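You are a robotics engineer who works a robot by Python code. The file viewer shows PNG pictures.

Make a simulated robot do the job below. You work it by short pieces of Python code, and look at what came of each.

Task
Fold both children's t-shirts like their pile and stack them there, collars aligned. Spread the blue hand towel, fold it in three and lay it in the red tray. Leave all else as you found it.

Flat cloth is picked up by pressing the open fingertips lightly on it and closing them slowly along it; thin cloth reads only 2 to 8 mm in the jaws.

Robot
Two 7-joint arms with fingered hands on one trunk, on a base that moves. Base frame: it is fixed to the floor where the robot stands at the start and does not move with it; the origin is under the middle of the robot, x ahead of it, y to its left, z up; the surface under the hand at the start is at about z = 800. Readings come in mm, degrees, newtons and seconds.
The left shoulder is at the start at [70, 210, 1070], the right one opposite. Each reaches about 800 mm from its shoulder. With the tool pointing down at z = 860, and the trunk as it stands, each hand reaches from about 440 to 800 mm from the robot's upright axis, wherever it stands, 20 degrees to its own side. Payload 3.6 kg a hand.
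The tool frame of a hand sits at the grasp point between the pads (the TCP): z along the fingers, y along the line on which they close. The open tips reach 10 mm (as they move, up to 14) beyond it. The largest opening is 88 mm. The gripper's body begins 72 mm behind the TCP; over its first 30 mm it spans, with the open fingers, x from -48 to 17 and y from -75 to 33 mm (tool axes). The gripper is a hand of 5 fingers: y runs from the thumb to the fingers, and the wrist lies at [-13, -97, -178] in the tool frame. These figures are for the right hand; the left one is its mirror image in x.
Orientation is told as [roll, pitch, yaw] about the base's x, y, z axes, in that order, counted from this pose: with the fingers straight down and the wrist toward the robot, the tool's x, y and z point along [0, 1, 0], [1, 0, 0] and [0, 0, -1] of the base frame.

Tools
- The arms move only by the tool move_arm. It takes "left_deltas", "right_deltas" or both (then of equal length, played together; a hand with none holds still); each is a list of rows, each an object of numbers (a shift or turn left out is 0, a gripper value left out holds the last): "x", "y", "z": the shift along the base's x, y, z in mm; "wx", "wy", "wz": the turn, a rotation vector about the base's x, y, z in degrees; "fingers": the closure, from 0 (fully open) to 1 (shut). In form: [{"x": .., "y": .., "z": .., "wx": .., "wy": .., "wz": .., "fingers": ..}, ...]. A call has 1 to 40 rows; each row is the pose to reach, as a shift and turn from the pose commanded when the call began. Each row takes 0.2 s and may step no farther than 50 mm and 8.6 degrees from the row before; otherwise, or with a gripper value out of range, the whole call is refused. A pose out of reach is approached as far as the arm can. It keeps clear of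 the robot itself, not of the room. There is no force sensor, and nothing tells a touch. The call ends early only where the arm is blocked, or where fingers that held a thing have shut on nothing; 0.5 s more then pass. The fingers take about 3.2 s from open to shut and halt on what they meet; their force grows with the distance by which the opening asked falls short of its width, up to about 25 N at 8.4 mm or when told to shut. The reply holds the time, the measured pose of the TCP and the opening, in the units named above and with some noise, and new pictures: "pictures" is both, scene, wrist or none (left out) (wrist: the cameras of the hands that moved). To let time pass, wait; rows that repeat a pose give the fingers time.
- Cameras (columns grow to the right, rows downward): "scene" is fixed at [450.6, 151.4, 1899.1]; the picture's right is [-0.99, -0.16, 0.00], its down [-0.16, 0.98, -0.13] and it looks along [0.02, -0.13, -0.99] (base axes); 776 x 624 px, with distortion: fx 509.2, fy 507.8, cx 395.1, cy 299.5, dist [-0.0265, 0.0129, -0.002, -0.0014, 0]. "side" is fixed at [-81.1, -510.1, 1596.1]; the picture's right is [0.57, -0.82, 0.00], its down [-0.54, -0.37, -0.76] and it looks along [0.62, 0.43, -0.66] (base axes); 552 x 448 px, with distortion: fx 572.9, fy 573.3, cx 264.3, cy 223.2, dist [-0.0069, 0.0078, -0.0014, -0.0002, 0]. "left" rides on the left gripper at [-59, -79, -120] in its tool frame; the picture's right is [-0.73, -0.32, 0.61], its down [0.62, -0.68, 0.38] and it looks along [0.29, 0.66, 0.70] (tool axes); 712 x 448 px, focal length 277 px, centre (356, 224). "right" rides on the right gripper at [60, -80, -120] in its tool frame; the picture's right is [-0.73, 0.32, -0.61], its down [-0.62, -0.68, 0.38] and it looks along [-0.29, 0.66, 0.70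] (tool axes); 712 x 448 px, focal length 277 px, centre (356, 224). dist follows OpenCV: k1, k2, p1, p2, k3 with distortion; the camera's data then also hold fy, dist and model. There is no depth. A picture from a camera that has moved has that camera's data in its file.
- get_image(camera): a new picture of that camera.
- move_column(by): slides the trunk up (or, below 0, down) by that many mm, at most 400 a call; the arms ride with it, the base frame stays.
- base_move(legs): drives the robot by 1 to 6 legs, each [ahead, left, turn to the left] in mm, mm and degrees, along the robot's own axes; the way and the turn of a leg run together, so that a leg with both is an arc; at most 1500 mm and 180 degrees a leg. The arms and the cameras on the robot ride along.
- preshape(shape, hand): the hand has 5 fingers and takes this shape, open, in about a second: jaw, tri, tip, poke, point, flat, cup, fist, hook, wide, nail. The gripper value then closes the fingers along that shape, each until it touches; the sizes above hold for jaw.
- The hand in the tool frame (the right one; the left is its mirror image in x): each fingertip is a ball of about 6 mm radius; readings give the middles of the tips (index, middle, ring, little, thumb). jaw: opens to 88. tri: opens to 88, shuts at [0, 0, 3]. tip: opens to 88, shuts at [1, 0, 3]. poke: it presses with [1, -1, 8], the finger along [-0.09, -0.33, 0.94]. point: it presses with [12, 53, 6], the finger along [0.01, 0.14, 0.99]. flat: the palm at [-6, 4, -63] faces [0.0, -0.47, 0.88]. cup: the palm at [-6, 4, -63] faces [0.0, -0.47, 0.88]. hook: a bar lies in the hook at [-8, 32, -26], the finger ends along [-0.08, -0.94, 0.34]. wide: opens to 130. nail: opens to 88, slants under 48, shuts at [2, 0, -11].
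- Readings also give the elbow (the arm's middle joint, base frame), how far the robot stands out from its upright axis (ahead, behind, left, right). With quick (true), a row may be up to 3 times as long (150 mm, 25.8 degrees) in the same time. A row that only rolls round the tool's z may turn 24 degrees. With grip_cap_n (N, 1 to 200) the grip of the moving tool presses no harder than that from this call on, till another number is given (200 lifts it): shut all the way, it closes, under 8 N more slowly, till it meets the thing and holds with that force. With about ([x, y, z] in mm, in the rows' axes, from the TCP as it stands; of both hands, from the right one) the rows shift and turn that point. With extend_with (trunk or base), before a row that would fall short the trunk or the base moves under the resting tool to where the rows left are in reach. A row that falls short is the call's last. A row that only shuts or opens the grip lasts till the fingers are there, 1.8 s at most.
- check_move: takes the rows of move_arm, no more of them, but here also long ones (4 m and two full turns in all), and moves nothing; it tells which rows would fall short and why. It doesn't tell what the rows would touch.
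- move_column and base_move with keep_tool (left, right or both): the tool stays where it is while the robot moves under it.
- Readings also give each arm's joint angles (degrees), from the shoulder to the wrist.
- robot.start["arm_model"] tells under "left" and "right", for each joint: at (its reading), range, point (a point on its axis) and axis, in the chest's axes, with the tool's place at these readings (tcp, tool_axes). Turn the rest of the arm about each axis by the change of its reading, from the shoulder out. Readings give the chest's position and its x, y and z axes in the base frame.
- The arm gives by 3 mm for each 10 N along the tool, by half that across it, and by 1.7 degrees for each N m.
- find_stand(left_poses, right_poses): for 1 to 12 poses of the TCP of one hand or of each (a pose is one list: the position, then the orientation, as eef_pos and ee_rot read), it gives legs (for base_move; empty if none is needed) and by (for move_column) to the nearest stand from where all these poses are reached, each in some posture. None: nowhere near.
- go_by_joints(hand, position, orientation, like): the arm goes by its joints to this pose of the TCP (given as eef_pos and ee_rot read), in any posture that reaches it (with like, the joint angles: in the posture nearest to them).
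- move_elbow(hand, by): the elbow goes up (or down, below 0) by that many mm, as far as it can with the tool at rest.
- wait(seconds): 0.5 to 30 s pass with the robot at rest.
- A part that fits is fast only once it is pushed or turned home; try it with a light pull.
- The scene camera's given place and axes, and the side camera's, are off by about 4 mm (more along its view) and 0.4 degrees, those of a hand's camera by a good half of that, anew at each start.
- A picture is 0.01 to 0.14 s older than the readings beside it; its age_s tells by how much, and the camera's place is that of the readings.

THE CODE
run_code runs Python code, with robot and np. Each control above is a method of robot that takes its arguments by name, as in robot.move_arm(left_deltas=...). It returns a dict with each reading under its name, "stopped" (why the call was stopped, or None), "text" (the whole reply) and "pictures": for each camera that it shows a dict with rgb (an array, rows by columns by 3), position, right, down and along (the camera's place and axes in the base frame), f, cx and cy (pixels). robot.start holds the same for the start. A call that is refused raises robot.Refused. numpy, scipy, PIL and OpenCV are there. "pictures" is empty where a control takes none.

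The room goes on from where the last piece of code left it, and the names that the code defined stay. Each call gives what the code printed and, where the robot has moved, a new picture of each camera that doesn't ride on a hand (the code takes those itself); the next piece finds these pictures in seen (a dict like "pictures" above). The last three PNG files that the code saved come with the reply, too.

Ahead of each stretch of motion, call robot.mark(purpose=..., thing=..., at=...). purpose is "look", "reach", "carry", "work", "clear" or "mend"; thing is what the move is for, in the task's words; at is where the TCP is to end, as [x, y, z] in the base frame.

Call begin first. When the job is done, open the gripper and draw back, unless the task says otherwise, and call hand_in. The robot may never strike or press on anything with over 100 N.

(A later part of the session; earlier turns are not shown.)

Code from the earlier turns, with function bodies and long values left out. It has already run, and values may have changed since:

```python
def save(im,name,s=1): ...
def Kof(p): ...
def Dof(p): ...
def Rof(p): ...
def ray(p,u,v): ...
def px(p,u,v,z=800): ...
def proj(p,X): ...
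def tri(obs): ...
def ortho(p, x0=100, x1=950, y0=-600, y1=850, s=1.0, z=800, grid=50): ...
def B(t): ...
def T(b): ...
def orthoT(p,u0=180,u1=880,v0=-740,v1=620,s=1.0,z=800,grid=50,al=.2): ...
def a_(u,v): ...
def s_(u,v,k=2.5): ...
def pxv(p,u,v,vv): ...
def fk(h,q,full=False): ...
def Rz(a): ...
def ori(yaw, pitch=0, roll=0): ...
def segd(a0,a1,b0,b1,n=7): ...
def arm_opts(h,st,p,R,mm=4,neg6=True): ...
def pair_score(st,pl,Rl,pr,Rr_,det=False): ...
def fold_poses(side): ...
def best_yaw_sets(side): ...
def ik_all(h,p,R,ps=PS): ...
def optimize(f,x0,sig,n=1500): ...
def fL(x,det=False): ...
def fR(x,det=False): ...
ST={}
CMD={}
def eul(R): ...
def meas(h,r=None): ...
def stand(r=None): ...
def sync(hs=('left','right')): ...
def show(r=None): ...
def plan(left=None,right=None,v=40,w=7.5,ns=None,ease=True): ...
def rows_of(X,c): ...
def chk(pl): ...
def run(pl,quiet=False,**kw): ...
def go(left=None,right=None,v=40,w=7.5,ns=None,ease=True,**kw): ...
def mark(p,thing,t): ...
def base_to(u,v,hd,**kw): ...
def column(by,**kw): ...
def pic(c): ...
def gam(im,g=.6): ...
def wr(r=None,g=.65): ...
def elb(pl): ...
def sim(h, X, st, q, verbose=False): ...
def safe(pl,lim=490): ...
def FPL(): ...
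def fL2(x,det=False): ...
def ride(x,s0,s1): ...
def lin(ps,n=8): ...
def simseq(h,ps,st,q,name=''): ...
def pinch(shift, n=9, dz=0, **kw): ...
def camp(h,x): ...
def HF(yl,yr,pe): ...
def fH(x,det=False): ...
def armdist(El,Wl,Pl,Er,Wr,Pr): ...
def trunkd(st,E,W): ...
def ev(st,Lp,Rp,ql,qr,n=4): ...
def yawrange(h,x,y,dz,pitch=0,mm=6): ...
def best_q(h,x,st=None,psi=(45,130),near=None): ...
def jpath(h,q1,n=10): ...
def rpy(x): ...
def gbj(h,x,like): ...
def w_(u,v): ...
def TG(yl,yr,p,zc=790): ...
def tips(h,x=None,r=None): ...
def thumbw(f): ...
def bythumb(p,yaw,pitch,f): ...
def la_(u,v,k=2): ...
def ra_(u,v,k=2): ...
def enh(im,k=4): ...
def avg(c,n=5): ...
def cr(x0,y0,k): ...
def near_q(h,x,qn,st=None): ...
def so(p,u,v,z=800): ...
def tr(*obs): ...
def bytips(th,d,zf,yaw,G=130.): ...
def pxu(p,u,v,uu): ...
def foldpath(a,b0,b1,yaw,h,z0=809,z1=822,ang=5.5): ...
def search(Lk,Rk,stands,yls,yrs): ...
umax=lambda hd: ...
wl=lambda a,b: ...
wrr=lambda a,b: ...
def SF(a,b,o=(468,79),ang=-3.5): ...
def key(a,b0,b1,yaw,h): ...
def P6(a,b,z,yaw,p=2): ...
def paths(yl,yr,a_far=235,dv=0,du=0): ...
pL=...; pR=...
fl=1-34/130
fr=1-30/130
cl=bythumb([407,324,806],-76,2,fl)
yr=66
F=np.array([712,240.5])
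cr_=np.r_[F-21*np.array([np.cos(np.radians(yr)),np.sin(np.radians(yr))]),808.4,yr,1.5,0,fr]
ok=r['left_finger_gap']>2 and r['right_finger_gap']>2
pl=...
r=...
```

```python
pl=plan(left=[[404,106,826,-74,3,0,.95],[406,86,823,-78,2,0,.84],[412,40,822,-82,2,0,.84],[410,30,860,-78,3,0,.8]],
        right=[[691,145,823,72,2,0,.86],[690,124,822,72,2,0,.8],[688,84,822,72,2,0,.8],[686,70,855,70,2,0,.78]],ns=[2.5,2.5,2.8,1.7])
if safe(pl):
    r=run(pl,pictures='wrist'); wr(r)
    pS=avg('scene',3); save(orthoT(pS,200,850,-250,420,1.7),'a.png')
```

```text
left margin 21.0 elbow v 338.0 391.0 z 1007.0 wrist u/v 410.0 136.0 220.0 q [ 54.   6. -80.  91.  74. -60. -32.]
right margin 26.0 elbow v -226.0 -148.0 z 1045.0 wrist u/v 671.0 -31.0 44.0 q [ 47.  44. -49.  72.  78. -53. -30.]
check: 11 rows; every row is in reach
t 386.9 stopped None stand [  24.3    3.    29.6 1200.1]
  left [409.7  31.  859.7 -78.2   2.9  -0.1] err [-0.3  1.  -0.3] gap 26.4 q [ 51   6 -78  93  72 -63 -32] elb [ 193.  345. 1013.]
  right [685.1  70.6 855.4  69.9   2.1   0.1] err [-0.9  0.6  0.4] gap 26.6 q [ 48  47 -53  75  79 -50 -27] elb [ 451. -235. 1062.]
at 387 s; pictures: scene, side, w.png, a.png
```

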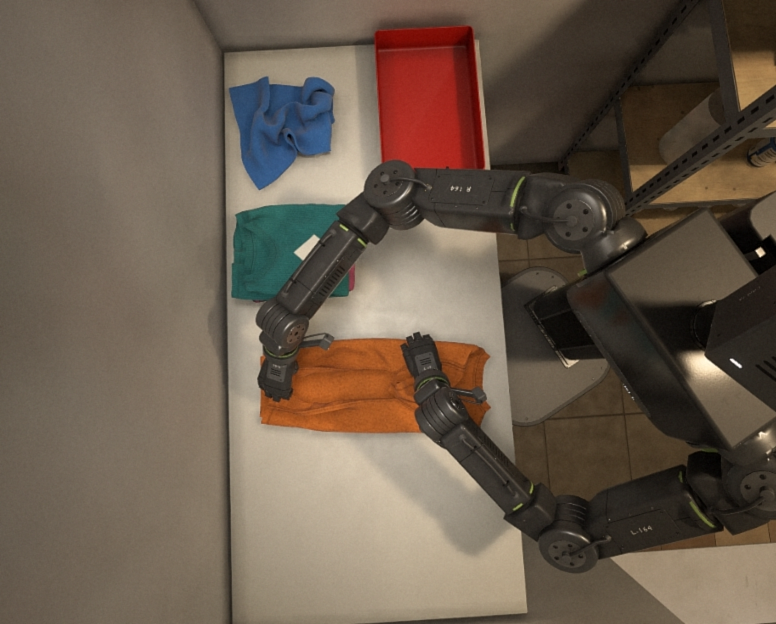

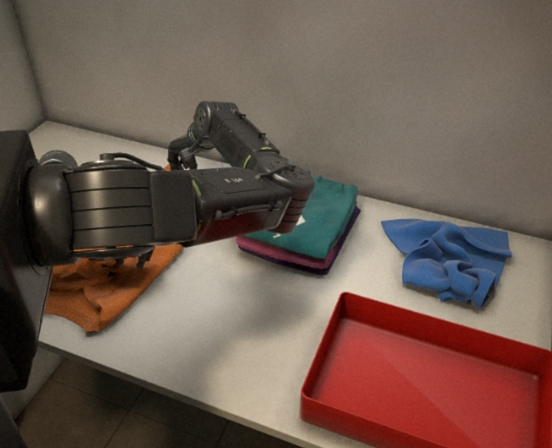

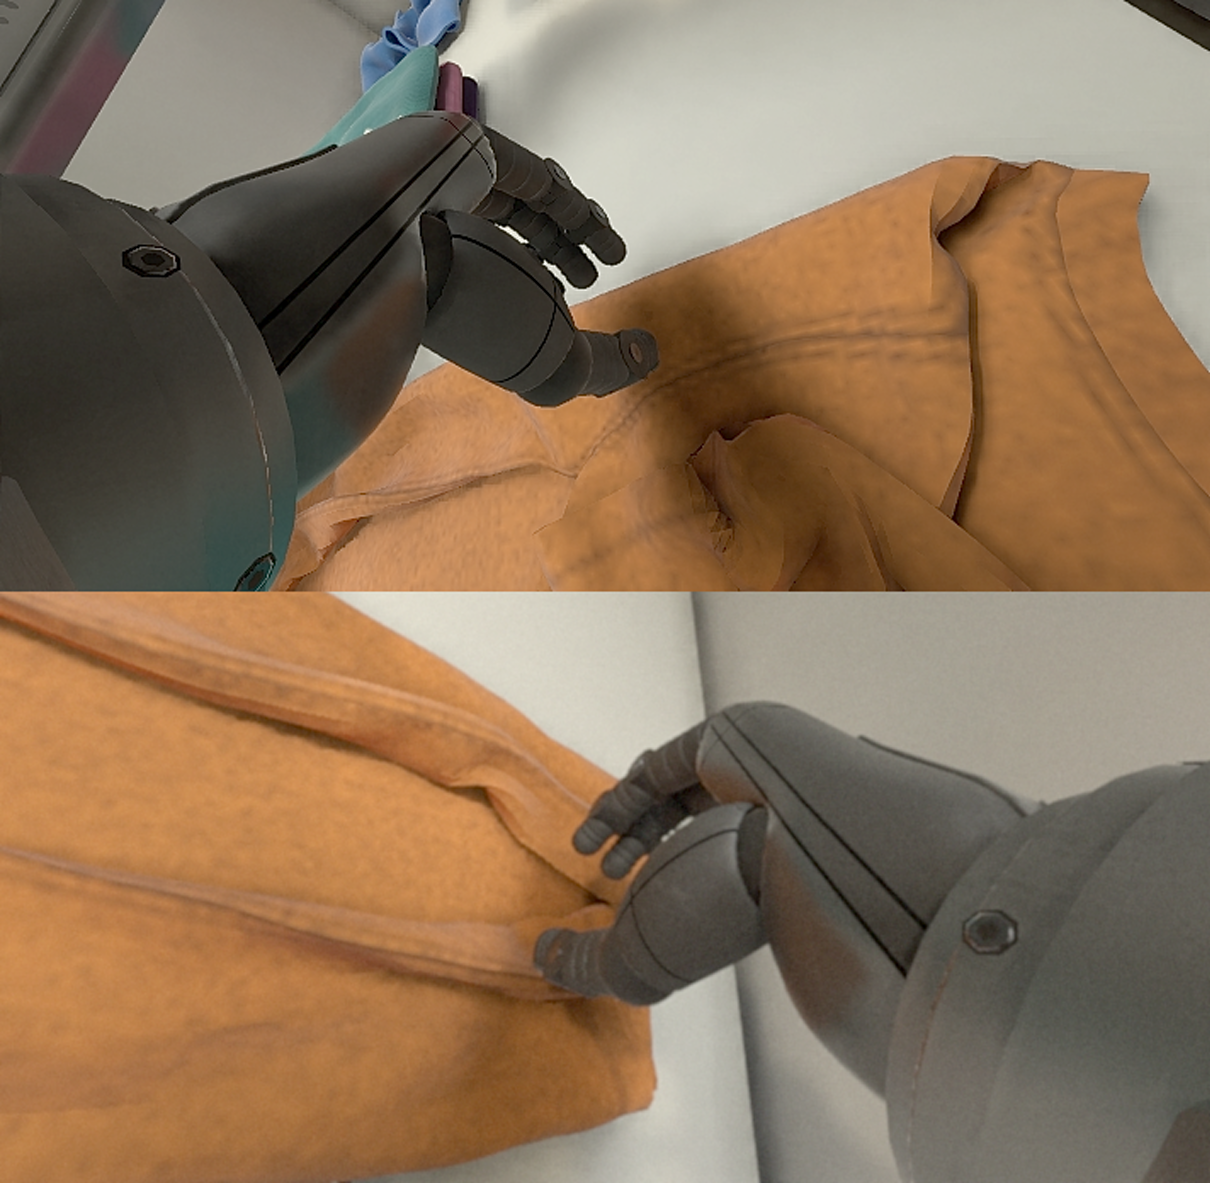

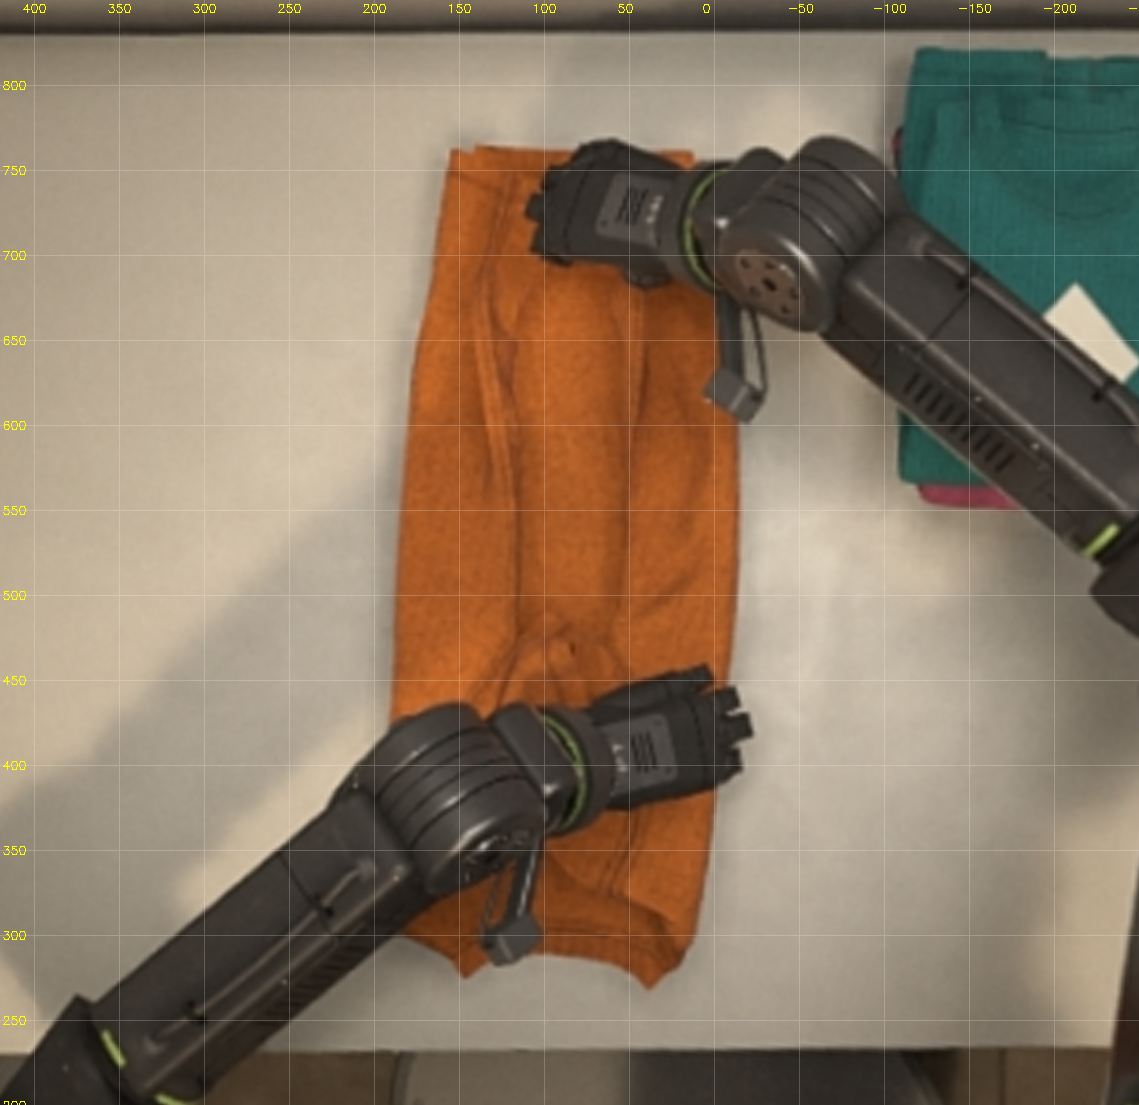

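```python
pL=avg('left',4); pD=avg('side',5); save(enh(pD['rgb'][230:345,35:195],7),'a.png'); save(enh(pL['rgb'][280:448,280:640],3),'b.png')
for z in (815,825,835): print(z,[T(px(pL,*wl(a,b),z)).round(0)[:2].tolist() for a,b in [(785,415),(718,432),(690,462),(538,533),(740,560),(860,520)]])
```

```text
815 [[383.0, 68.0], [407.0, 67.0], [420.0, 73.0], [494.0, 82.0], [411.0, 101.0], [374.0, 97.0]]
825 [[380.0, 70.0], [402.0, 69.0], [415.0, 75.0], [484.0, 83.0], [406.0, 101.0], [371.0, 98.0]]
835 [[377.0, 72.0], [398.0, 71.0], [409.0, 76.0], [474.0, 84.0], [401.0, 101.0], [369.0, 98.0]]
at 387 s; pictures: a.png, b.png
```

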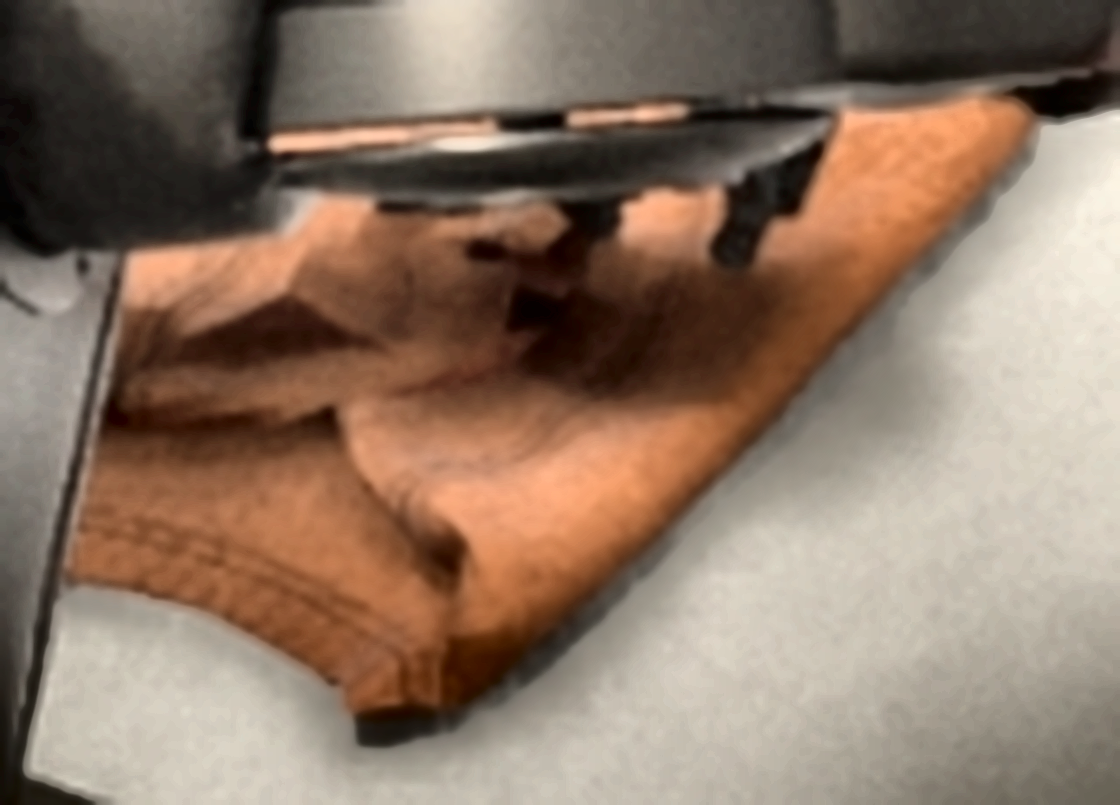

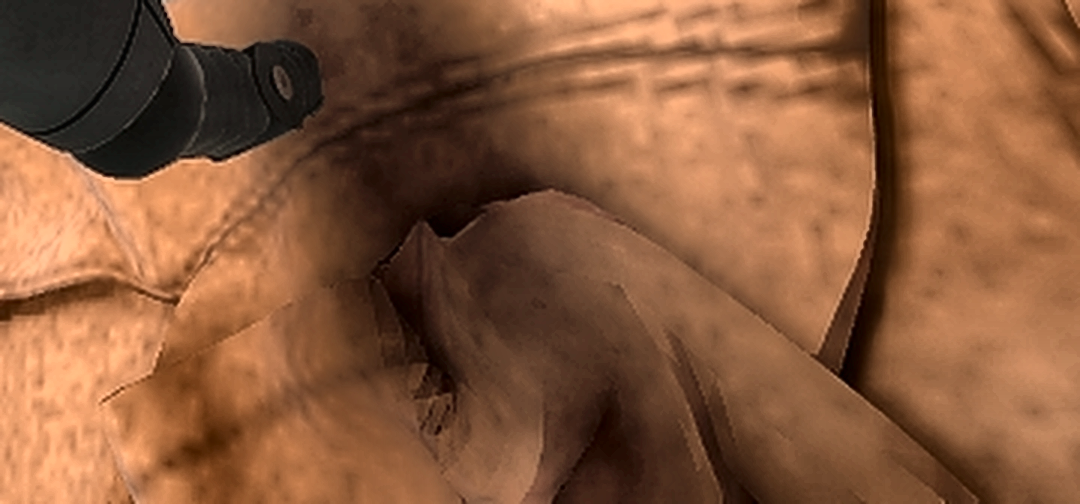

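```python
s0=stand(); S4=np.array([48,62,-2,s0[3]]); ql=ST['r']['left_joint angles']; qr=ST['r']['right_joint angles']
lw=[570,175,895,-25,6,0]; rw=[680,-5,890,30,5,0]
e=ev(s0,[CMD['left'],[470,120,890,-55,5,0],lw],[CMD['right'],[685,25,880,50,4,0],rw],ql,qr,n=6); print(e)
q1,q2=e[2],e[3]; worst=99
for t in np.linspace(0,1,5):
    st=s0*(1-t)+S4*t; e=ev(st,[lw,lw],[rw,rw],q1,q2,n=2); q1,q2=e[2],e[3]; print(st.round(),e[1],q1.round(),q2.round()); worst=min(worst,e[0])
Lh=[lw,[730,143,860,-17,3,0],[735,143,810,-17,2,0],[712,146,810,-17,2,0],[670,147,905,-17,8,0]]
Rh=[rw,[728,16,860,15,3,0],[733,16,810,15,2,0],[710,14,810,15,2,0],[668,14,905,15,8,0]]
e=ev(S4,Lh,Rh,q1,q2); print(e)
S5=np.array([-180,62,-2,s0[3]])
print(ev(S5,[ride(Lh[-1],S4,S5),[380,155,880,-17,8,0],[348,157,838,-17,6,0],[290,160,830,-17,6,0]],[ride(Rh[-1],S4,S5),[378,25,880,15,8,0],[346,27,838,15,6,0],[288,30,830,15,6,0]],e[2],e[3]))
```

```text
(np.float64(16.705486328535073), {'ml': 16, 'mr': 26, 'wall': 123, 'arm': 181, 'trunk': 137, 'low': 117}, array([ 56.251786  ,   5.9603783 , -65.17214917,  74.23286152,  48.90834218, -55.01150524,   4.18194392]), array([ 34.00321182,  58.27108598, -41.4394465 ,  98.77501817,  41.64127644, -54.86063783,  34.83746289]))
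[  24.    3.   30. 1200.] {'ml': 25, 'mr': 26, 'wall': 145, 'arm': 197, 'trunk': 160, 'low': 149} [ 56.   6. -65.  74.  49. -55.   4.] [ 34.  58. -41.  99.  42. -55.  35.]
[  30.   18.   22. 1200.] {'ml': 22, 'mr': 24, 'wall': 115, 'arm': 197, 'trunk': 169, 'low': 135} [ 52.  16. -62.  86.  44. -58.  12.] [ 41.  49. -47.  94.  41. -57.  29.]
[  36.   32.   14. 1200.] {'ml': 19, 'mr': 22, 'wall': 90, 'arm': 197, 'trunk': 179, 'low': 124} [ 47.  25. -57.  96.  39. -62.  18.] [ 45.  39. -49.  89.  41. -58.  23.]
[  42.   47.    6. 1200.] {'ml': 16, 'mr': 22, 'wall': 70, 'arm': 197, 'trunk': 180, 'low': 115} [ 40.  33. -51. 105.  35. -65.  24.] [ 48.  28. -50.  83.  41. -59.  16.]
[  48.   62.   -2. 1200.] {'ml': 16, 'mr': 24, 'wall': 42, 'arm': 197, 'trunk': 182, 'low': 127} [ 36.  43. -49. 113.  33. -65.  33.] [ 53.  20. -55.  76.  44. -57.  12.]
(np.float64(14.147444562692309), {'ml': 16, 'mr': 15, 'wall': 42, 'arm': 103, 'trunk': 158, 'low': 119}, array([ 47.04017288,  28.6314659 , -51.19182833,  90.70704583,  29.24888049, -63.43019751,  33.02893664]), array([ 52.08761082,  19.23173754, -58.28069626,  84.71797595,  25.96309391, -64.05077281,  38.28074181]))
(np.float64(8.969168424674663), {'ml': 14, 'mr': 8, 'wall': 56, 'arm': 112, 'trunk': 126, 'low': 84}, array([ 22.38659529,  39.33163214, -50.41659295, 117.66040497,  13.09374688, -66.56374432,  45.30710285]), array([ 36.11162026,  27.84829682, -67.73050891, 110.70483329,   9.27358592, -72.03083158,  56.16667125]))
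at 387 s; pictures: none, as the robot has not moved
```

```python
pl=plan(left=[[470,120,890,-55,5,0,.74],lw+[.68]],right=[[685,25,880,50,4,0,.74],rw+[.68]],v=40,w=8)
if safe(pl):
    mark('reach','orange t-shirt',[733,80,810]); run(pl,quiet=True); r=base_to(*S4[:3],keep_tool='both')
    pS=avg('scene',4); save(orthoT(pS,200,850,-250,420,1.7),'a.png')
    pl=plan(left=[[660,160,885,-20,4,0,.68],[715,146,862,-17,3,0,.68]],right=[[700,5,880,22,4,0,.68],[713,14,862,15,3,0,.68]],v=36)
    if safe(pl):
        run(pl); pL=avg('left',4); pR=avg('right',4); wr({'pictures':{'left':pL,'right':pR}})
```

```text
left margin 17.0 elbow v 347.0 376.0 z 1009.0 wrist u/v 471.0 155.0 239.0 q [ 56.   6. -65.  74.  49. -55.   4.]
right margin 26.0 elbow v -305.0 -242.0 z 1065.0 wrist u/v 656.0 -74.0 -39.0 q [ 34.  58. -41.  99.  42. -55.  35.]
check: 8 rows; every row is in reach
t 394.4 stopped None stand [  49.    62.9   -1.8 1200.9]
  left [569.8 176.6 895.2 -25.2   6.    0.2] err [0. 0. 0.] gap 40.9 q [ 40  46 -55 115  33 -63  37] elb [ 293.  468. 1034.]
  right [679.1  -3.1 890.6  29.9   4.7  -0.2] err [0. 0. 0.] gap 39.4 q [ 55  23 -61  79  44 -56  17] elb [ 359. -254. 1047.]
left margin 19.0 elbow v 361.0 461.0 z 1041.0 wrist u/v 617.0 189.0 232.0 q [ 59.  24. -67.  68.  41. -52.  31.]
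right margin 26.0 elbow v -246.0 -196.0 z 1051.0 wrist u/v 614.0 -66.0 -26.0 q [ 59.  12. -65.  61.  36. -54.  32.]
check: 6 rows; every row is in reach
t 397.0 stopped None stand [  49.    62.9   -1.8 1200.9]
  left [714.4 144.8 861.8 -17.    2.9  -0.2] err [-0.6 -1.2 -0.2] gap 40.9 q [ 53  22 -56  71  35 -57  27] elb [ 373.  355. 1036.]
  right [713.2  12.4 861.6  15.    3.    0.2] err [ 0.2 -1.6 -0.4] gap 39.4 q [ 56  12 -61  64  32 -56  31] elb [ 373. -200. 1044.]
at 397 s; pictures: scene, side, a.png, w.png
```

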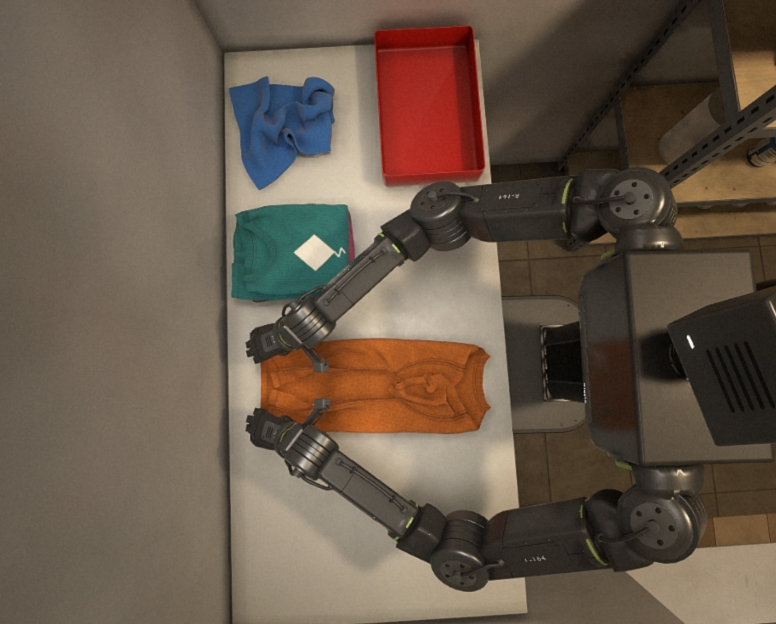

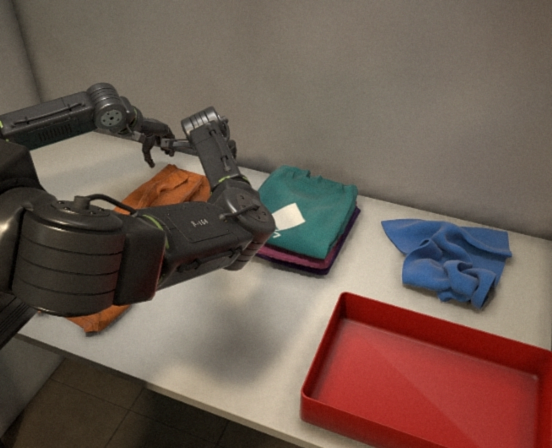

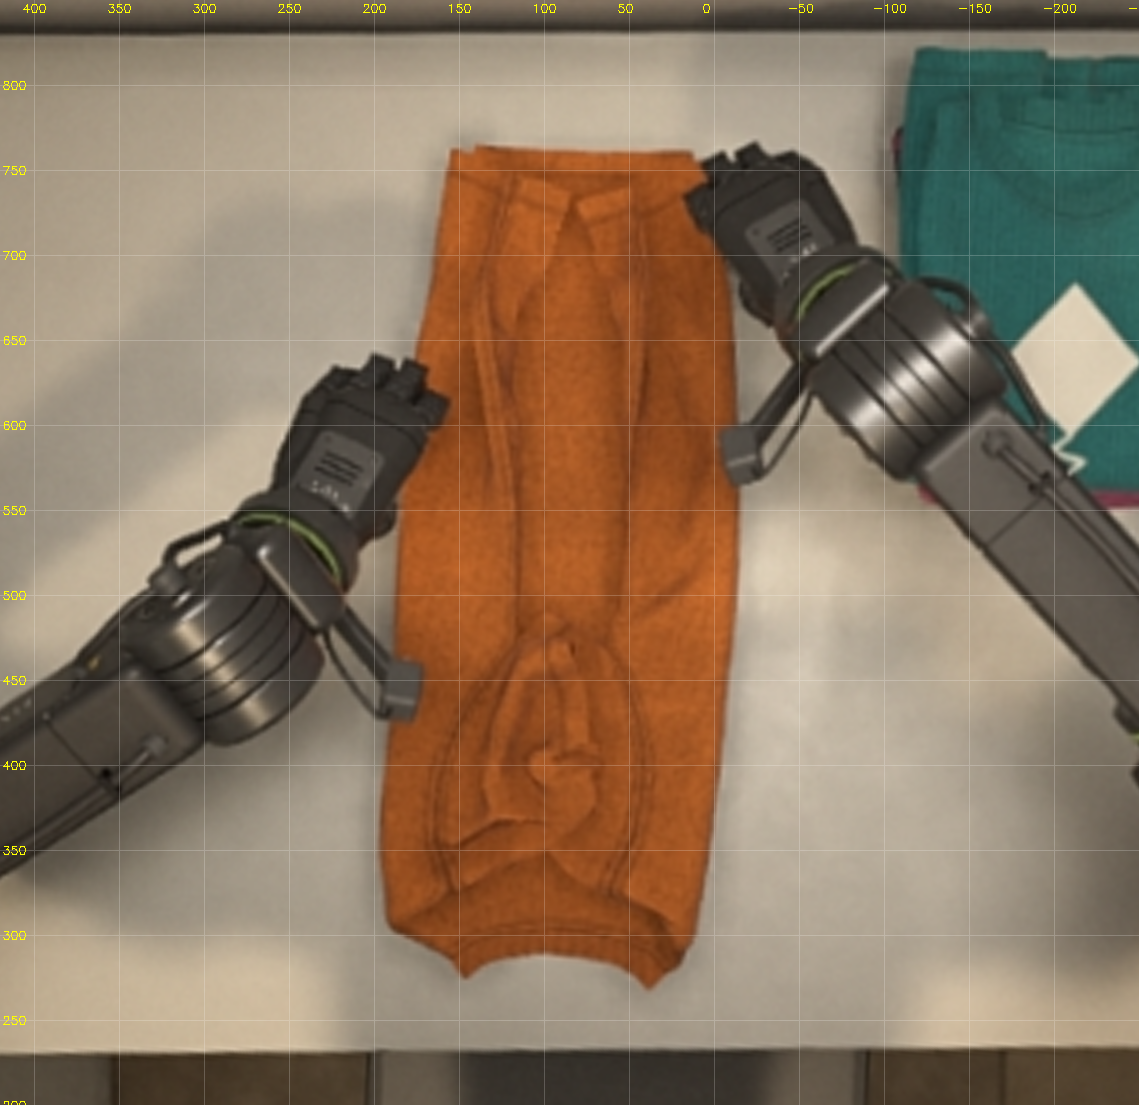

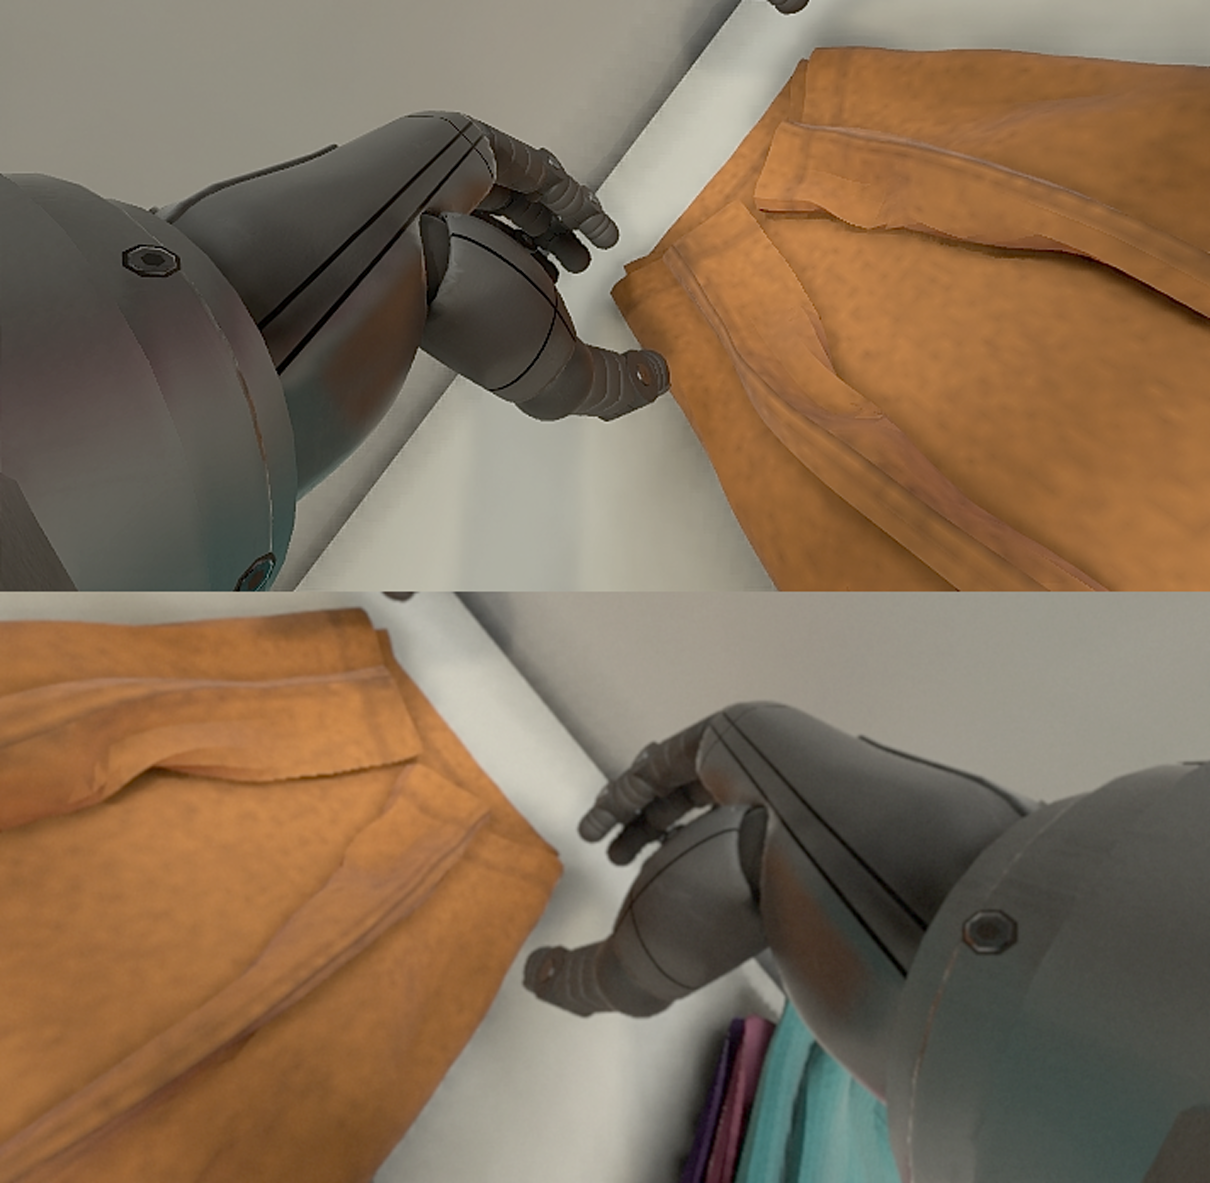

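```python
print('L cam',[T(px(pL,*wl(a,b),z)).round(1)[:2].tolist() for a,b,z in [(612,292,808),(625,266,803),(660,252,808),(745,202,808),(720,178,803),(690,420,808)]])
print('R cam',[T(px(pR,*wrr(a,b),z)).round(1)[:2].tolist() for a,b,z in [(561,872,808),(558,852,803),(490,810,808),(418,762,808),(490,785,803),(490,1015,808)]])
print('R cam sees left',[T(px(pR,*wrr(a,b),z)).round(1)[:2].tolist() for a,b,z in [(365,610,808),(386,631,803)]])
```

```text
L cam [[765.2, 158.3], [773.6, 145.7], [757.1, 128.3], [737.3, 88.0], [760.6, 83.7], [695.3, 168.0]]
R cam [[750.7, 14.0], [761.2, 20.7], [742.7, 56.1], [730.6, 89.5], [755.7, 65.6], [684.2, -2.2]]
R cam sees left [[761.4, 160.2], [767.3, 151.2]]
at 397 s; pictures: none, as the robot has not moved
```

```python
f0=1-36/130
cl=np.array([735,143.5,809.3,-20,1.5,0,f0]); cr_=np.array([725.5,25,809.3,20,1.5,0,f0])
pl=plan(left=[cl+[-2,0,24,0,0,0,0],cl],right=[cr_+[-2,-2,24,0,0,0,0],cr_],v=[25,12])
if safe(pl):
    run(pl); mark('work','orange t-shirt',[348,90,840]); r=pinch(dict(left=-20,right=-20),n=9,grip_cap_n=15)
    L,R_=CMD['left'].copy(),CMD['right'].copy()
    r=go(left=[L+[-4,0,20,0,0,0,0],L+[-25,0,70,0,5,0,0]],right=[R_+[-4,0,20,0,0,0,0],R_+[-25,0,70,0,5,0,0]],v=[12,24],pictures='wrist'); wr(r)
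```

```text
left margin 22.0 elbow v 309.0 338.0 z 1038.0 wrist u/v 644.0 190.0 190.0 q [ 55.  13. -56.  48.  41. -45.  12.]
right margin 18.0 elbow v -180.0 -146.0 z 1047.0 wrist u/v 634.0 -25.0 -22.0 q [ 58.   3. -61.  40.  40. -43.  15.]
check: 5 rows; every row is in reach
t 398.6 stopped None stand [  49.    62.9   -1.8 1201.1]
  left [734.  141.9 812.4 -19.8   1.5  -0.1] err [-1.  -1.6  3.1] gap 36.3 q [ 54  15 -57  52  40 -47  15] elb [ 383.  316. 1036.]
  right [725.2  24.2 813.3  20.    1.6  -0.1] err [-0.3 -0.8  4. ] gap 36.3 q [ 57   4 -61  45  38 -45  18] elb [ 379. -157. 1045.]
t 402.0 stopped None stand [  49.    62.9   -1.8 1200.7]
  left [715.9 147.5 811.8 -19.9   1.8  -0.2] err [-0.3 -2.8  2.5] gap 7.9 q [ 52  20 -58  61  39 -48  20] elb [ 372.  341. 1028.]
  right [707.7  18.4 812.5  20.1   1.9   0.1] err [1.  0.2 3.2] gap 8.1 q [ 54   9 -61  55  35 -48  22] elb [ 369. -183. 1031.]
left [[-5.0, 12.1, 4.4], [9.1, 11.6, 3.1], [22.9, 5.5, 0.8], [35.2, 6.8, -10.3], [-1.9, -0.7, 0.2]]
right [[4.8, 12.5, 3.5], [-8.5, 9.9, 3.6], [-23.1, 5.0, -0.2], [-35.9, 5.5, -10.7], [2.7, -3.1, -0.2]]
t 403.6 stopped None stand [  49.    62.9   -1.8 1201.3]
  left [690.8 149.3 878.9 -19.8   6.5   0.2] err [-0.4 -1.  -0.4] gap 7.3 q [ 50  28 -56  83  34 -57  29] elb [ 356.  385. 1031.]
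  right [681.5  17.4 879.4  20.    6.4   0. ] err [-0.2 -0.7  0.1] gap 7.9 q [ 53  18 -60  79  31 -58  32] elb [ 357. -232. 1033.]
at 404 s; pictures: scene, side, w.png
```

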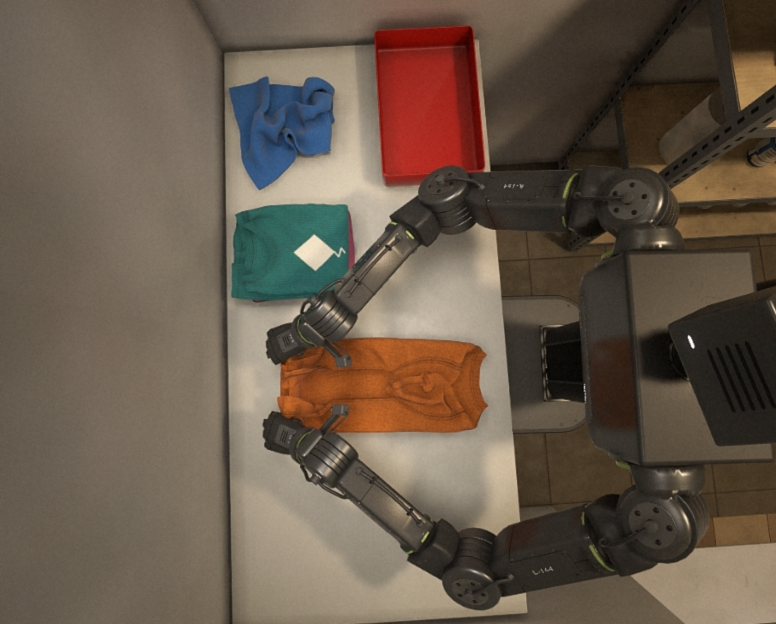

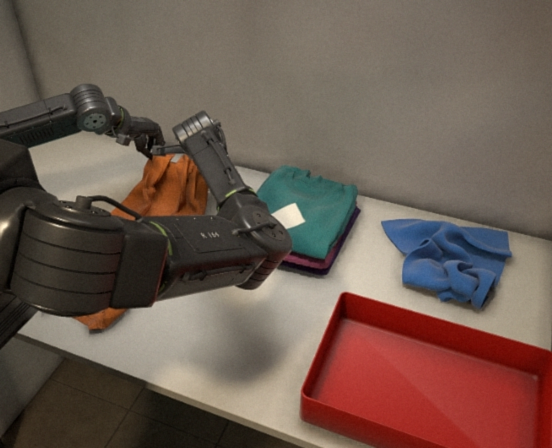

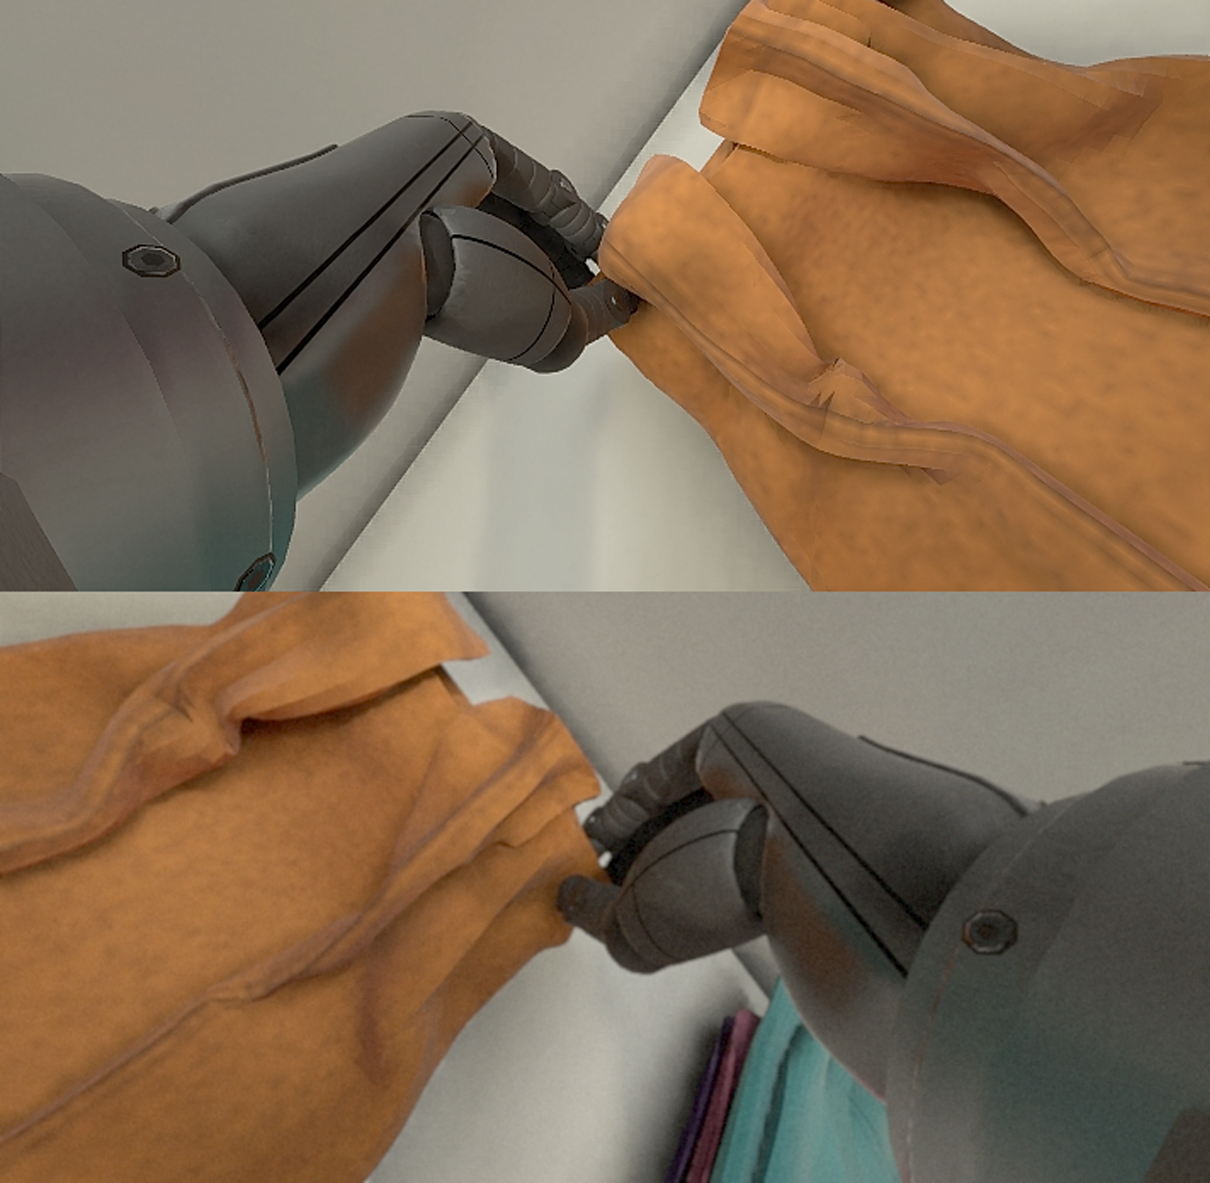

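```python
pl=plan(left=[[650,155,935,-20,12,0,1]],right=[[643,23,935,20,12,0,1]],v=30)
if safe(pl):
    run(pl,quiet=True); base_to(-175,70,-2)
    pl=plan(left=[[385,165,895,-20,12,0,1],[362,166,848,-20,10,0,1]],right=[[378,33,895,20,12,0,1],[354,34,848,20,10,0,1]],v=24)
    if safe(pl):
        r=run(pl,pictures='wrist'); wr(r); pS=avg('scene',3); save(orthoT(pS,200,650,-100,300,2.5),'a.png')
```

```text
left margin 20.0 elbow v 394.0 425.0 z 1039.0 wrist u/v 577.0 204.0 212.0 q [ 49.  36. -54. 101.  31. -61.  37.]
right margin 16.0 elbow v -254.0 -230.0 z 1027.0 wrist u/v 568.0 -34.0 -34.0 q [ 50.  23. -57.  96.  26. -65.  38.]
check: 4 rows; every row is in reach
t 407.6 stopped None stand [-166.8   68.5   -2.  1201.2]
  left [431.9 157.5 934.3 -20.2  11.9   0.2] err [0. 0. 0.] gap 7.3 q [ 46  36 -52 103  30 -63  36] elb [ 118.  429. 1033.]
  right [424.7  25.3 934.3  19.7  11.9  -0.2] err [0. 0. 0.] gap 7.9 q [ 51  24 -58  98  26 -66  39] elb [ 123. -255. 1030.]
left margin 19.0 elbow v 435.0 451.0 z 1000.0 wrist u/v 302.0 216.0 222.0 q [ 33.  40. -55. 109.  19. -58.  43.]
right margin 15.0 elbow v -265.0 -254.0 z 986.0 wrist u/v 295.0 -29.0 -21.0 q [ 38.  27. -63. 104.  14. -63.  46.]
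check: 6 rows; every row is in reach
t 409.4 stopped None stand [-166.8   68.5   -2.  1201.3]
  left [361.1 165.6 848.  -20.2  10.1   0.1] err [-0.9 -0.4  0. ] gap 7.3 q [ 32  40 -54 110  18 -58  43] elb [ 63. 450. 997.]
  right [353.4  34.6 848.1  20.1  10.2  -0. ] err [-0.6  0.6  0.1] gap 7.9 q [ 38  26 -62 104  13 -63  46] elb [  74. -264.  983.]
at 412 s; pictures: scene, side, w.png, a.png
```

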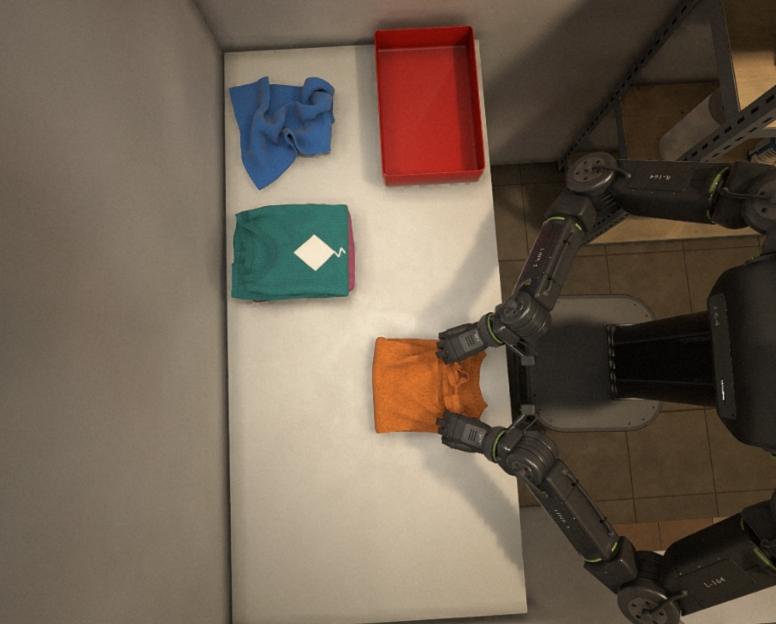

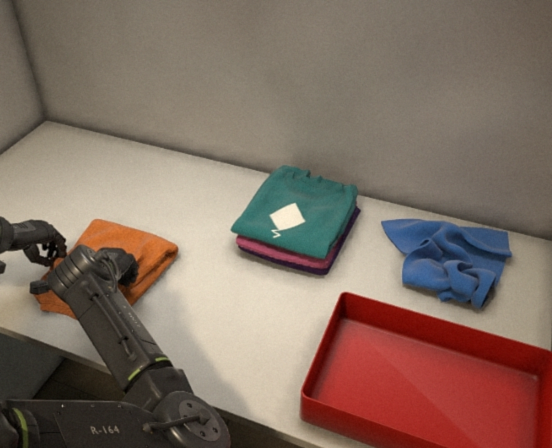

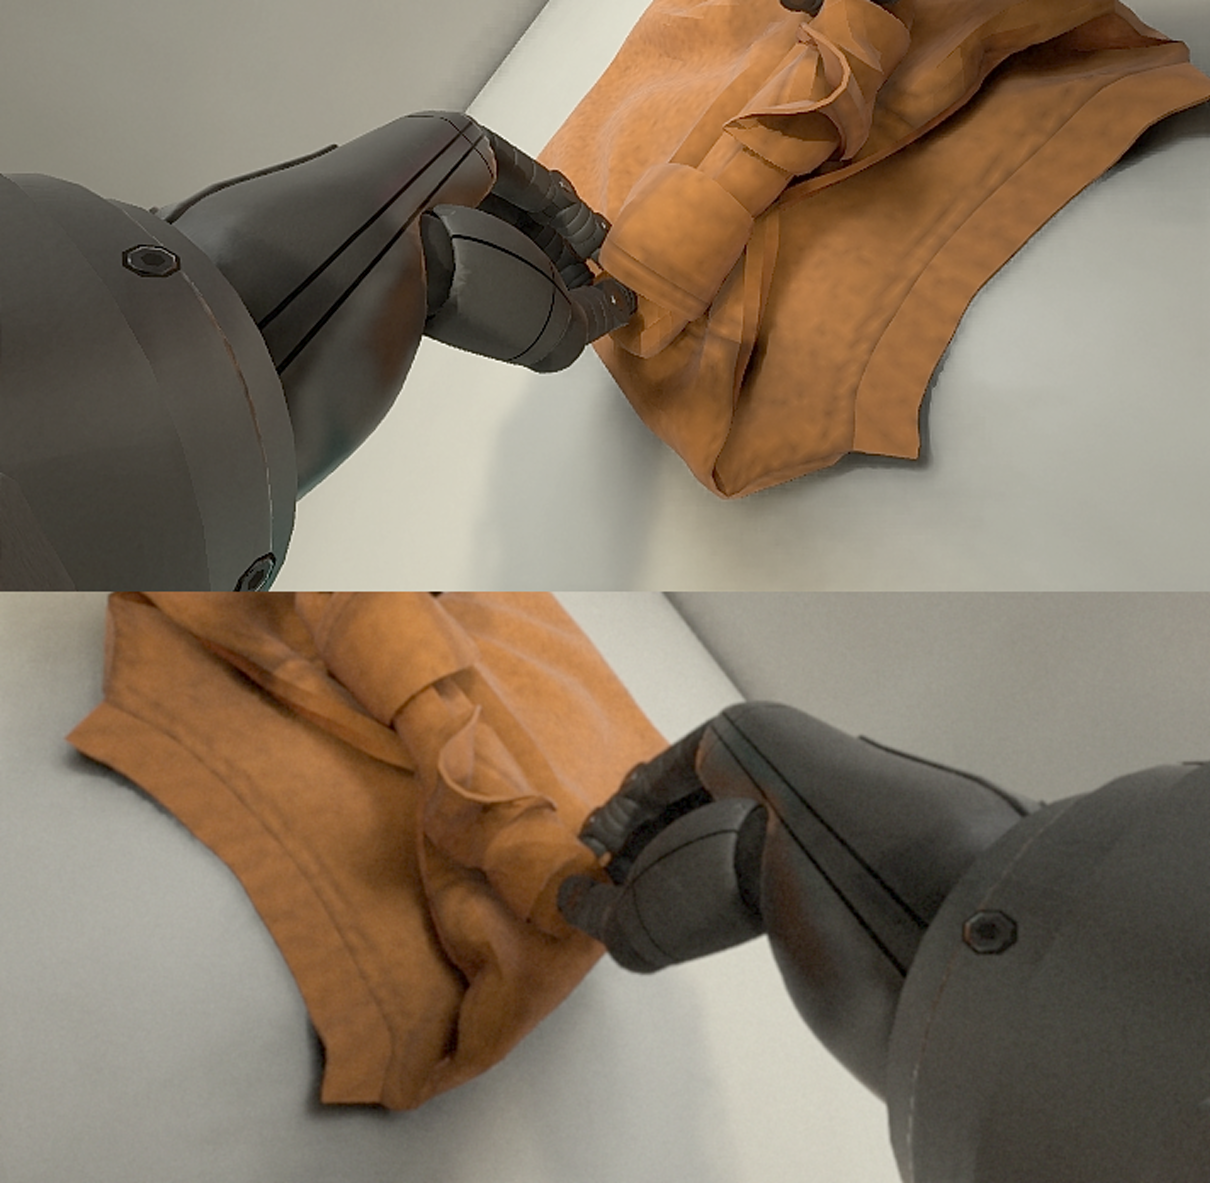

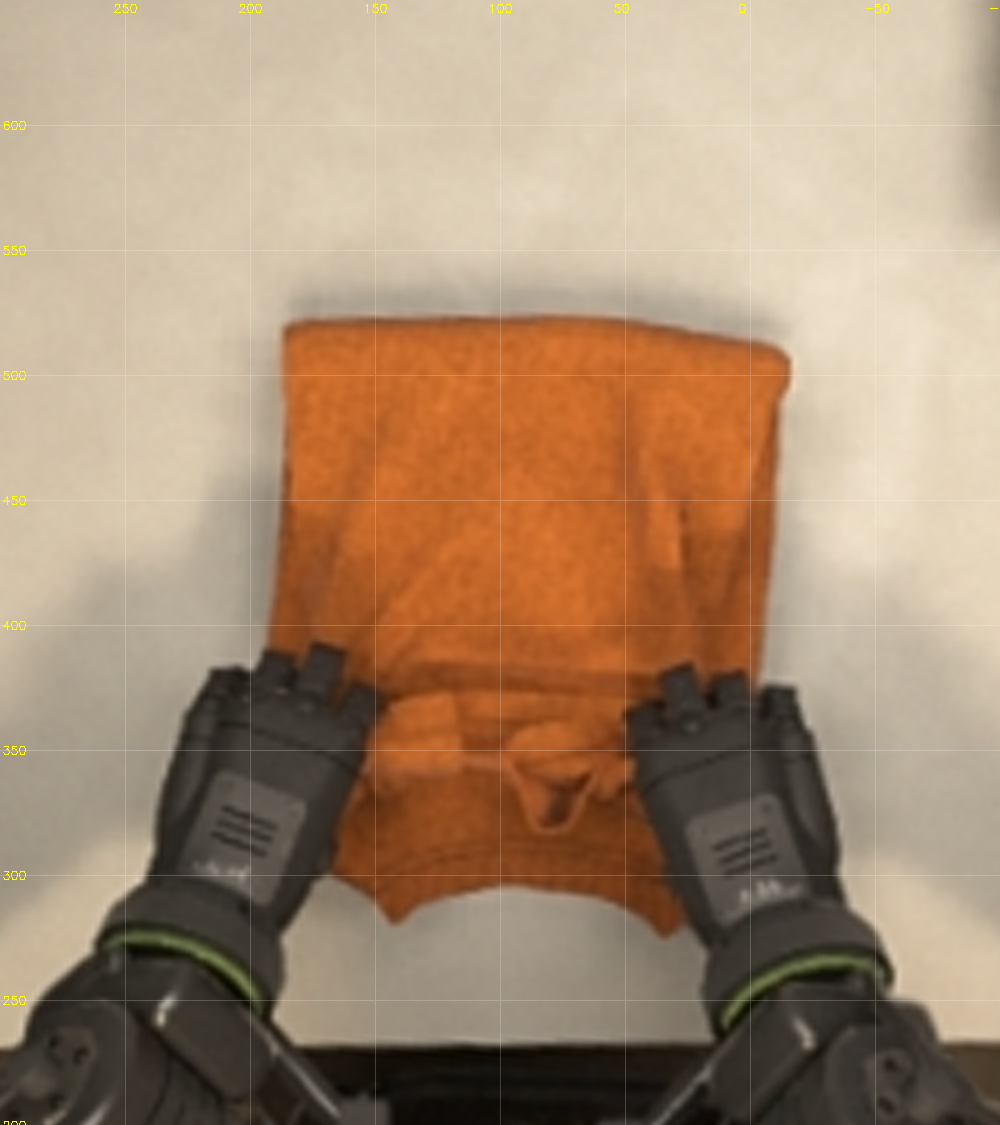

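```python
pl=plan(left=[[358,163,838,-20,6,0,.9],[340,162,833,-20,3,0,.82],[310,162,829,-20,2,0,.8],[282,162,826,-20,2,0,.8],[275,164,870,-20,6,0,.72]],
        right=[[351,35,838,20,6,0,.9],[335,37,833,20,3,0,.82],[306,38,829,20,2,0,.8],[279,38,826,20,2,0,.8],[272,34,870,20,6,0,.72]],ns=[2,2,2,2,2])
if safe(pl):
    r=run(pl,pictures='wrist'); wr(r); pS=avg('scene',3); save(orthoT(pS,200,650,-100,300,2.5),'a.png')
```

```text
left margin 10.0 elbow v 443.0 473.0 z 994.0 wrist u/v 254.0 209.0 219.0 q [ 28.  45. -55. 128.  17. -71.  49.]
right margin 4.0 elbow v -285.0 -257.0 z 979.0 wrist u/v 247.0 -20.0 -9.0 q [ 36.  31. -66. 121.  13. -77.  52.]
check: 11 rows; every row is in reach
t 417.3 stopped None stand [-166.8   68.5   -2.  1201. ]
  left [274.5 164.2 870.7 -20.    6.    0.2] err [-0.5  0.2  0.7] gap 35.0 q [ 27  45 -55 129  16 -72  50] elb [  37.  474. 1002.]
  right [271.4  33.8 870.8  20.    6.1   0. ] err [-0.6 -0.2  0.8] gap 35.2 q [ 34  30 -64 122  12 -78  50] elb [  55. -282.  979.]
at 417 s; pictures: scene, side, w.png, a.png
```

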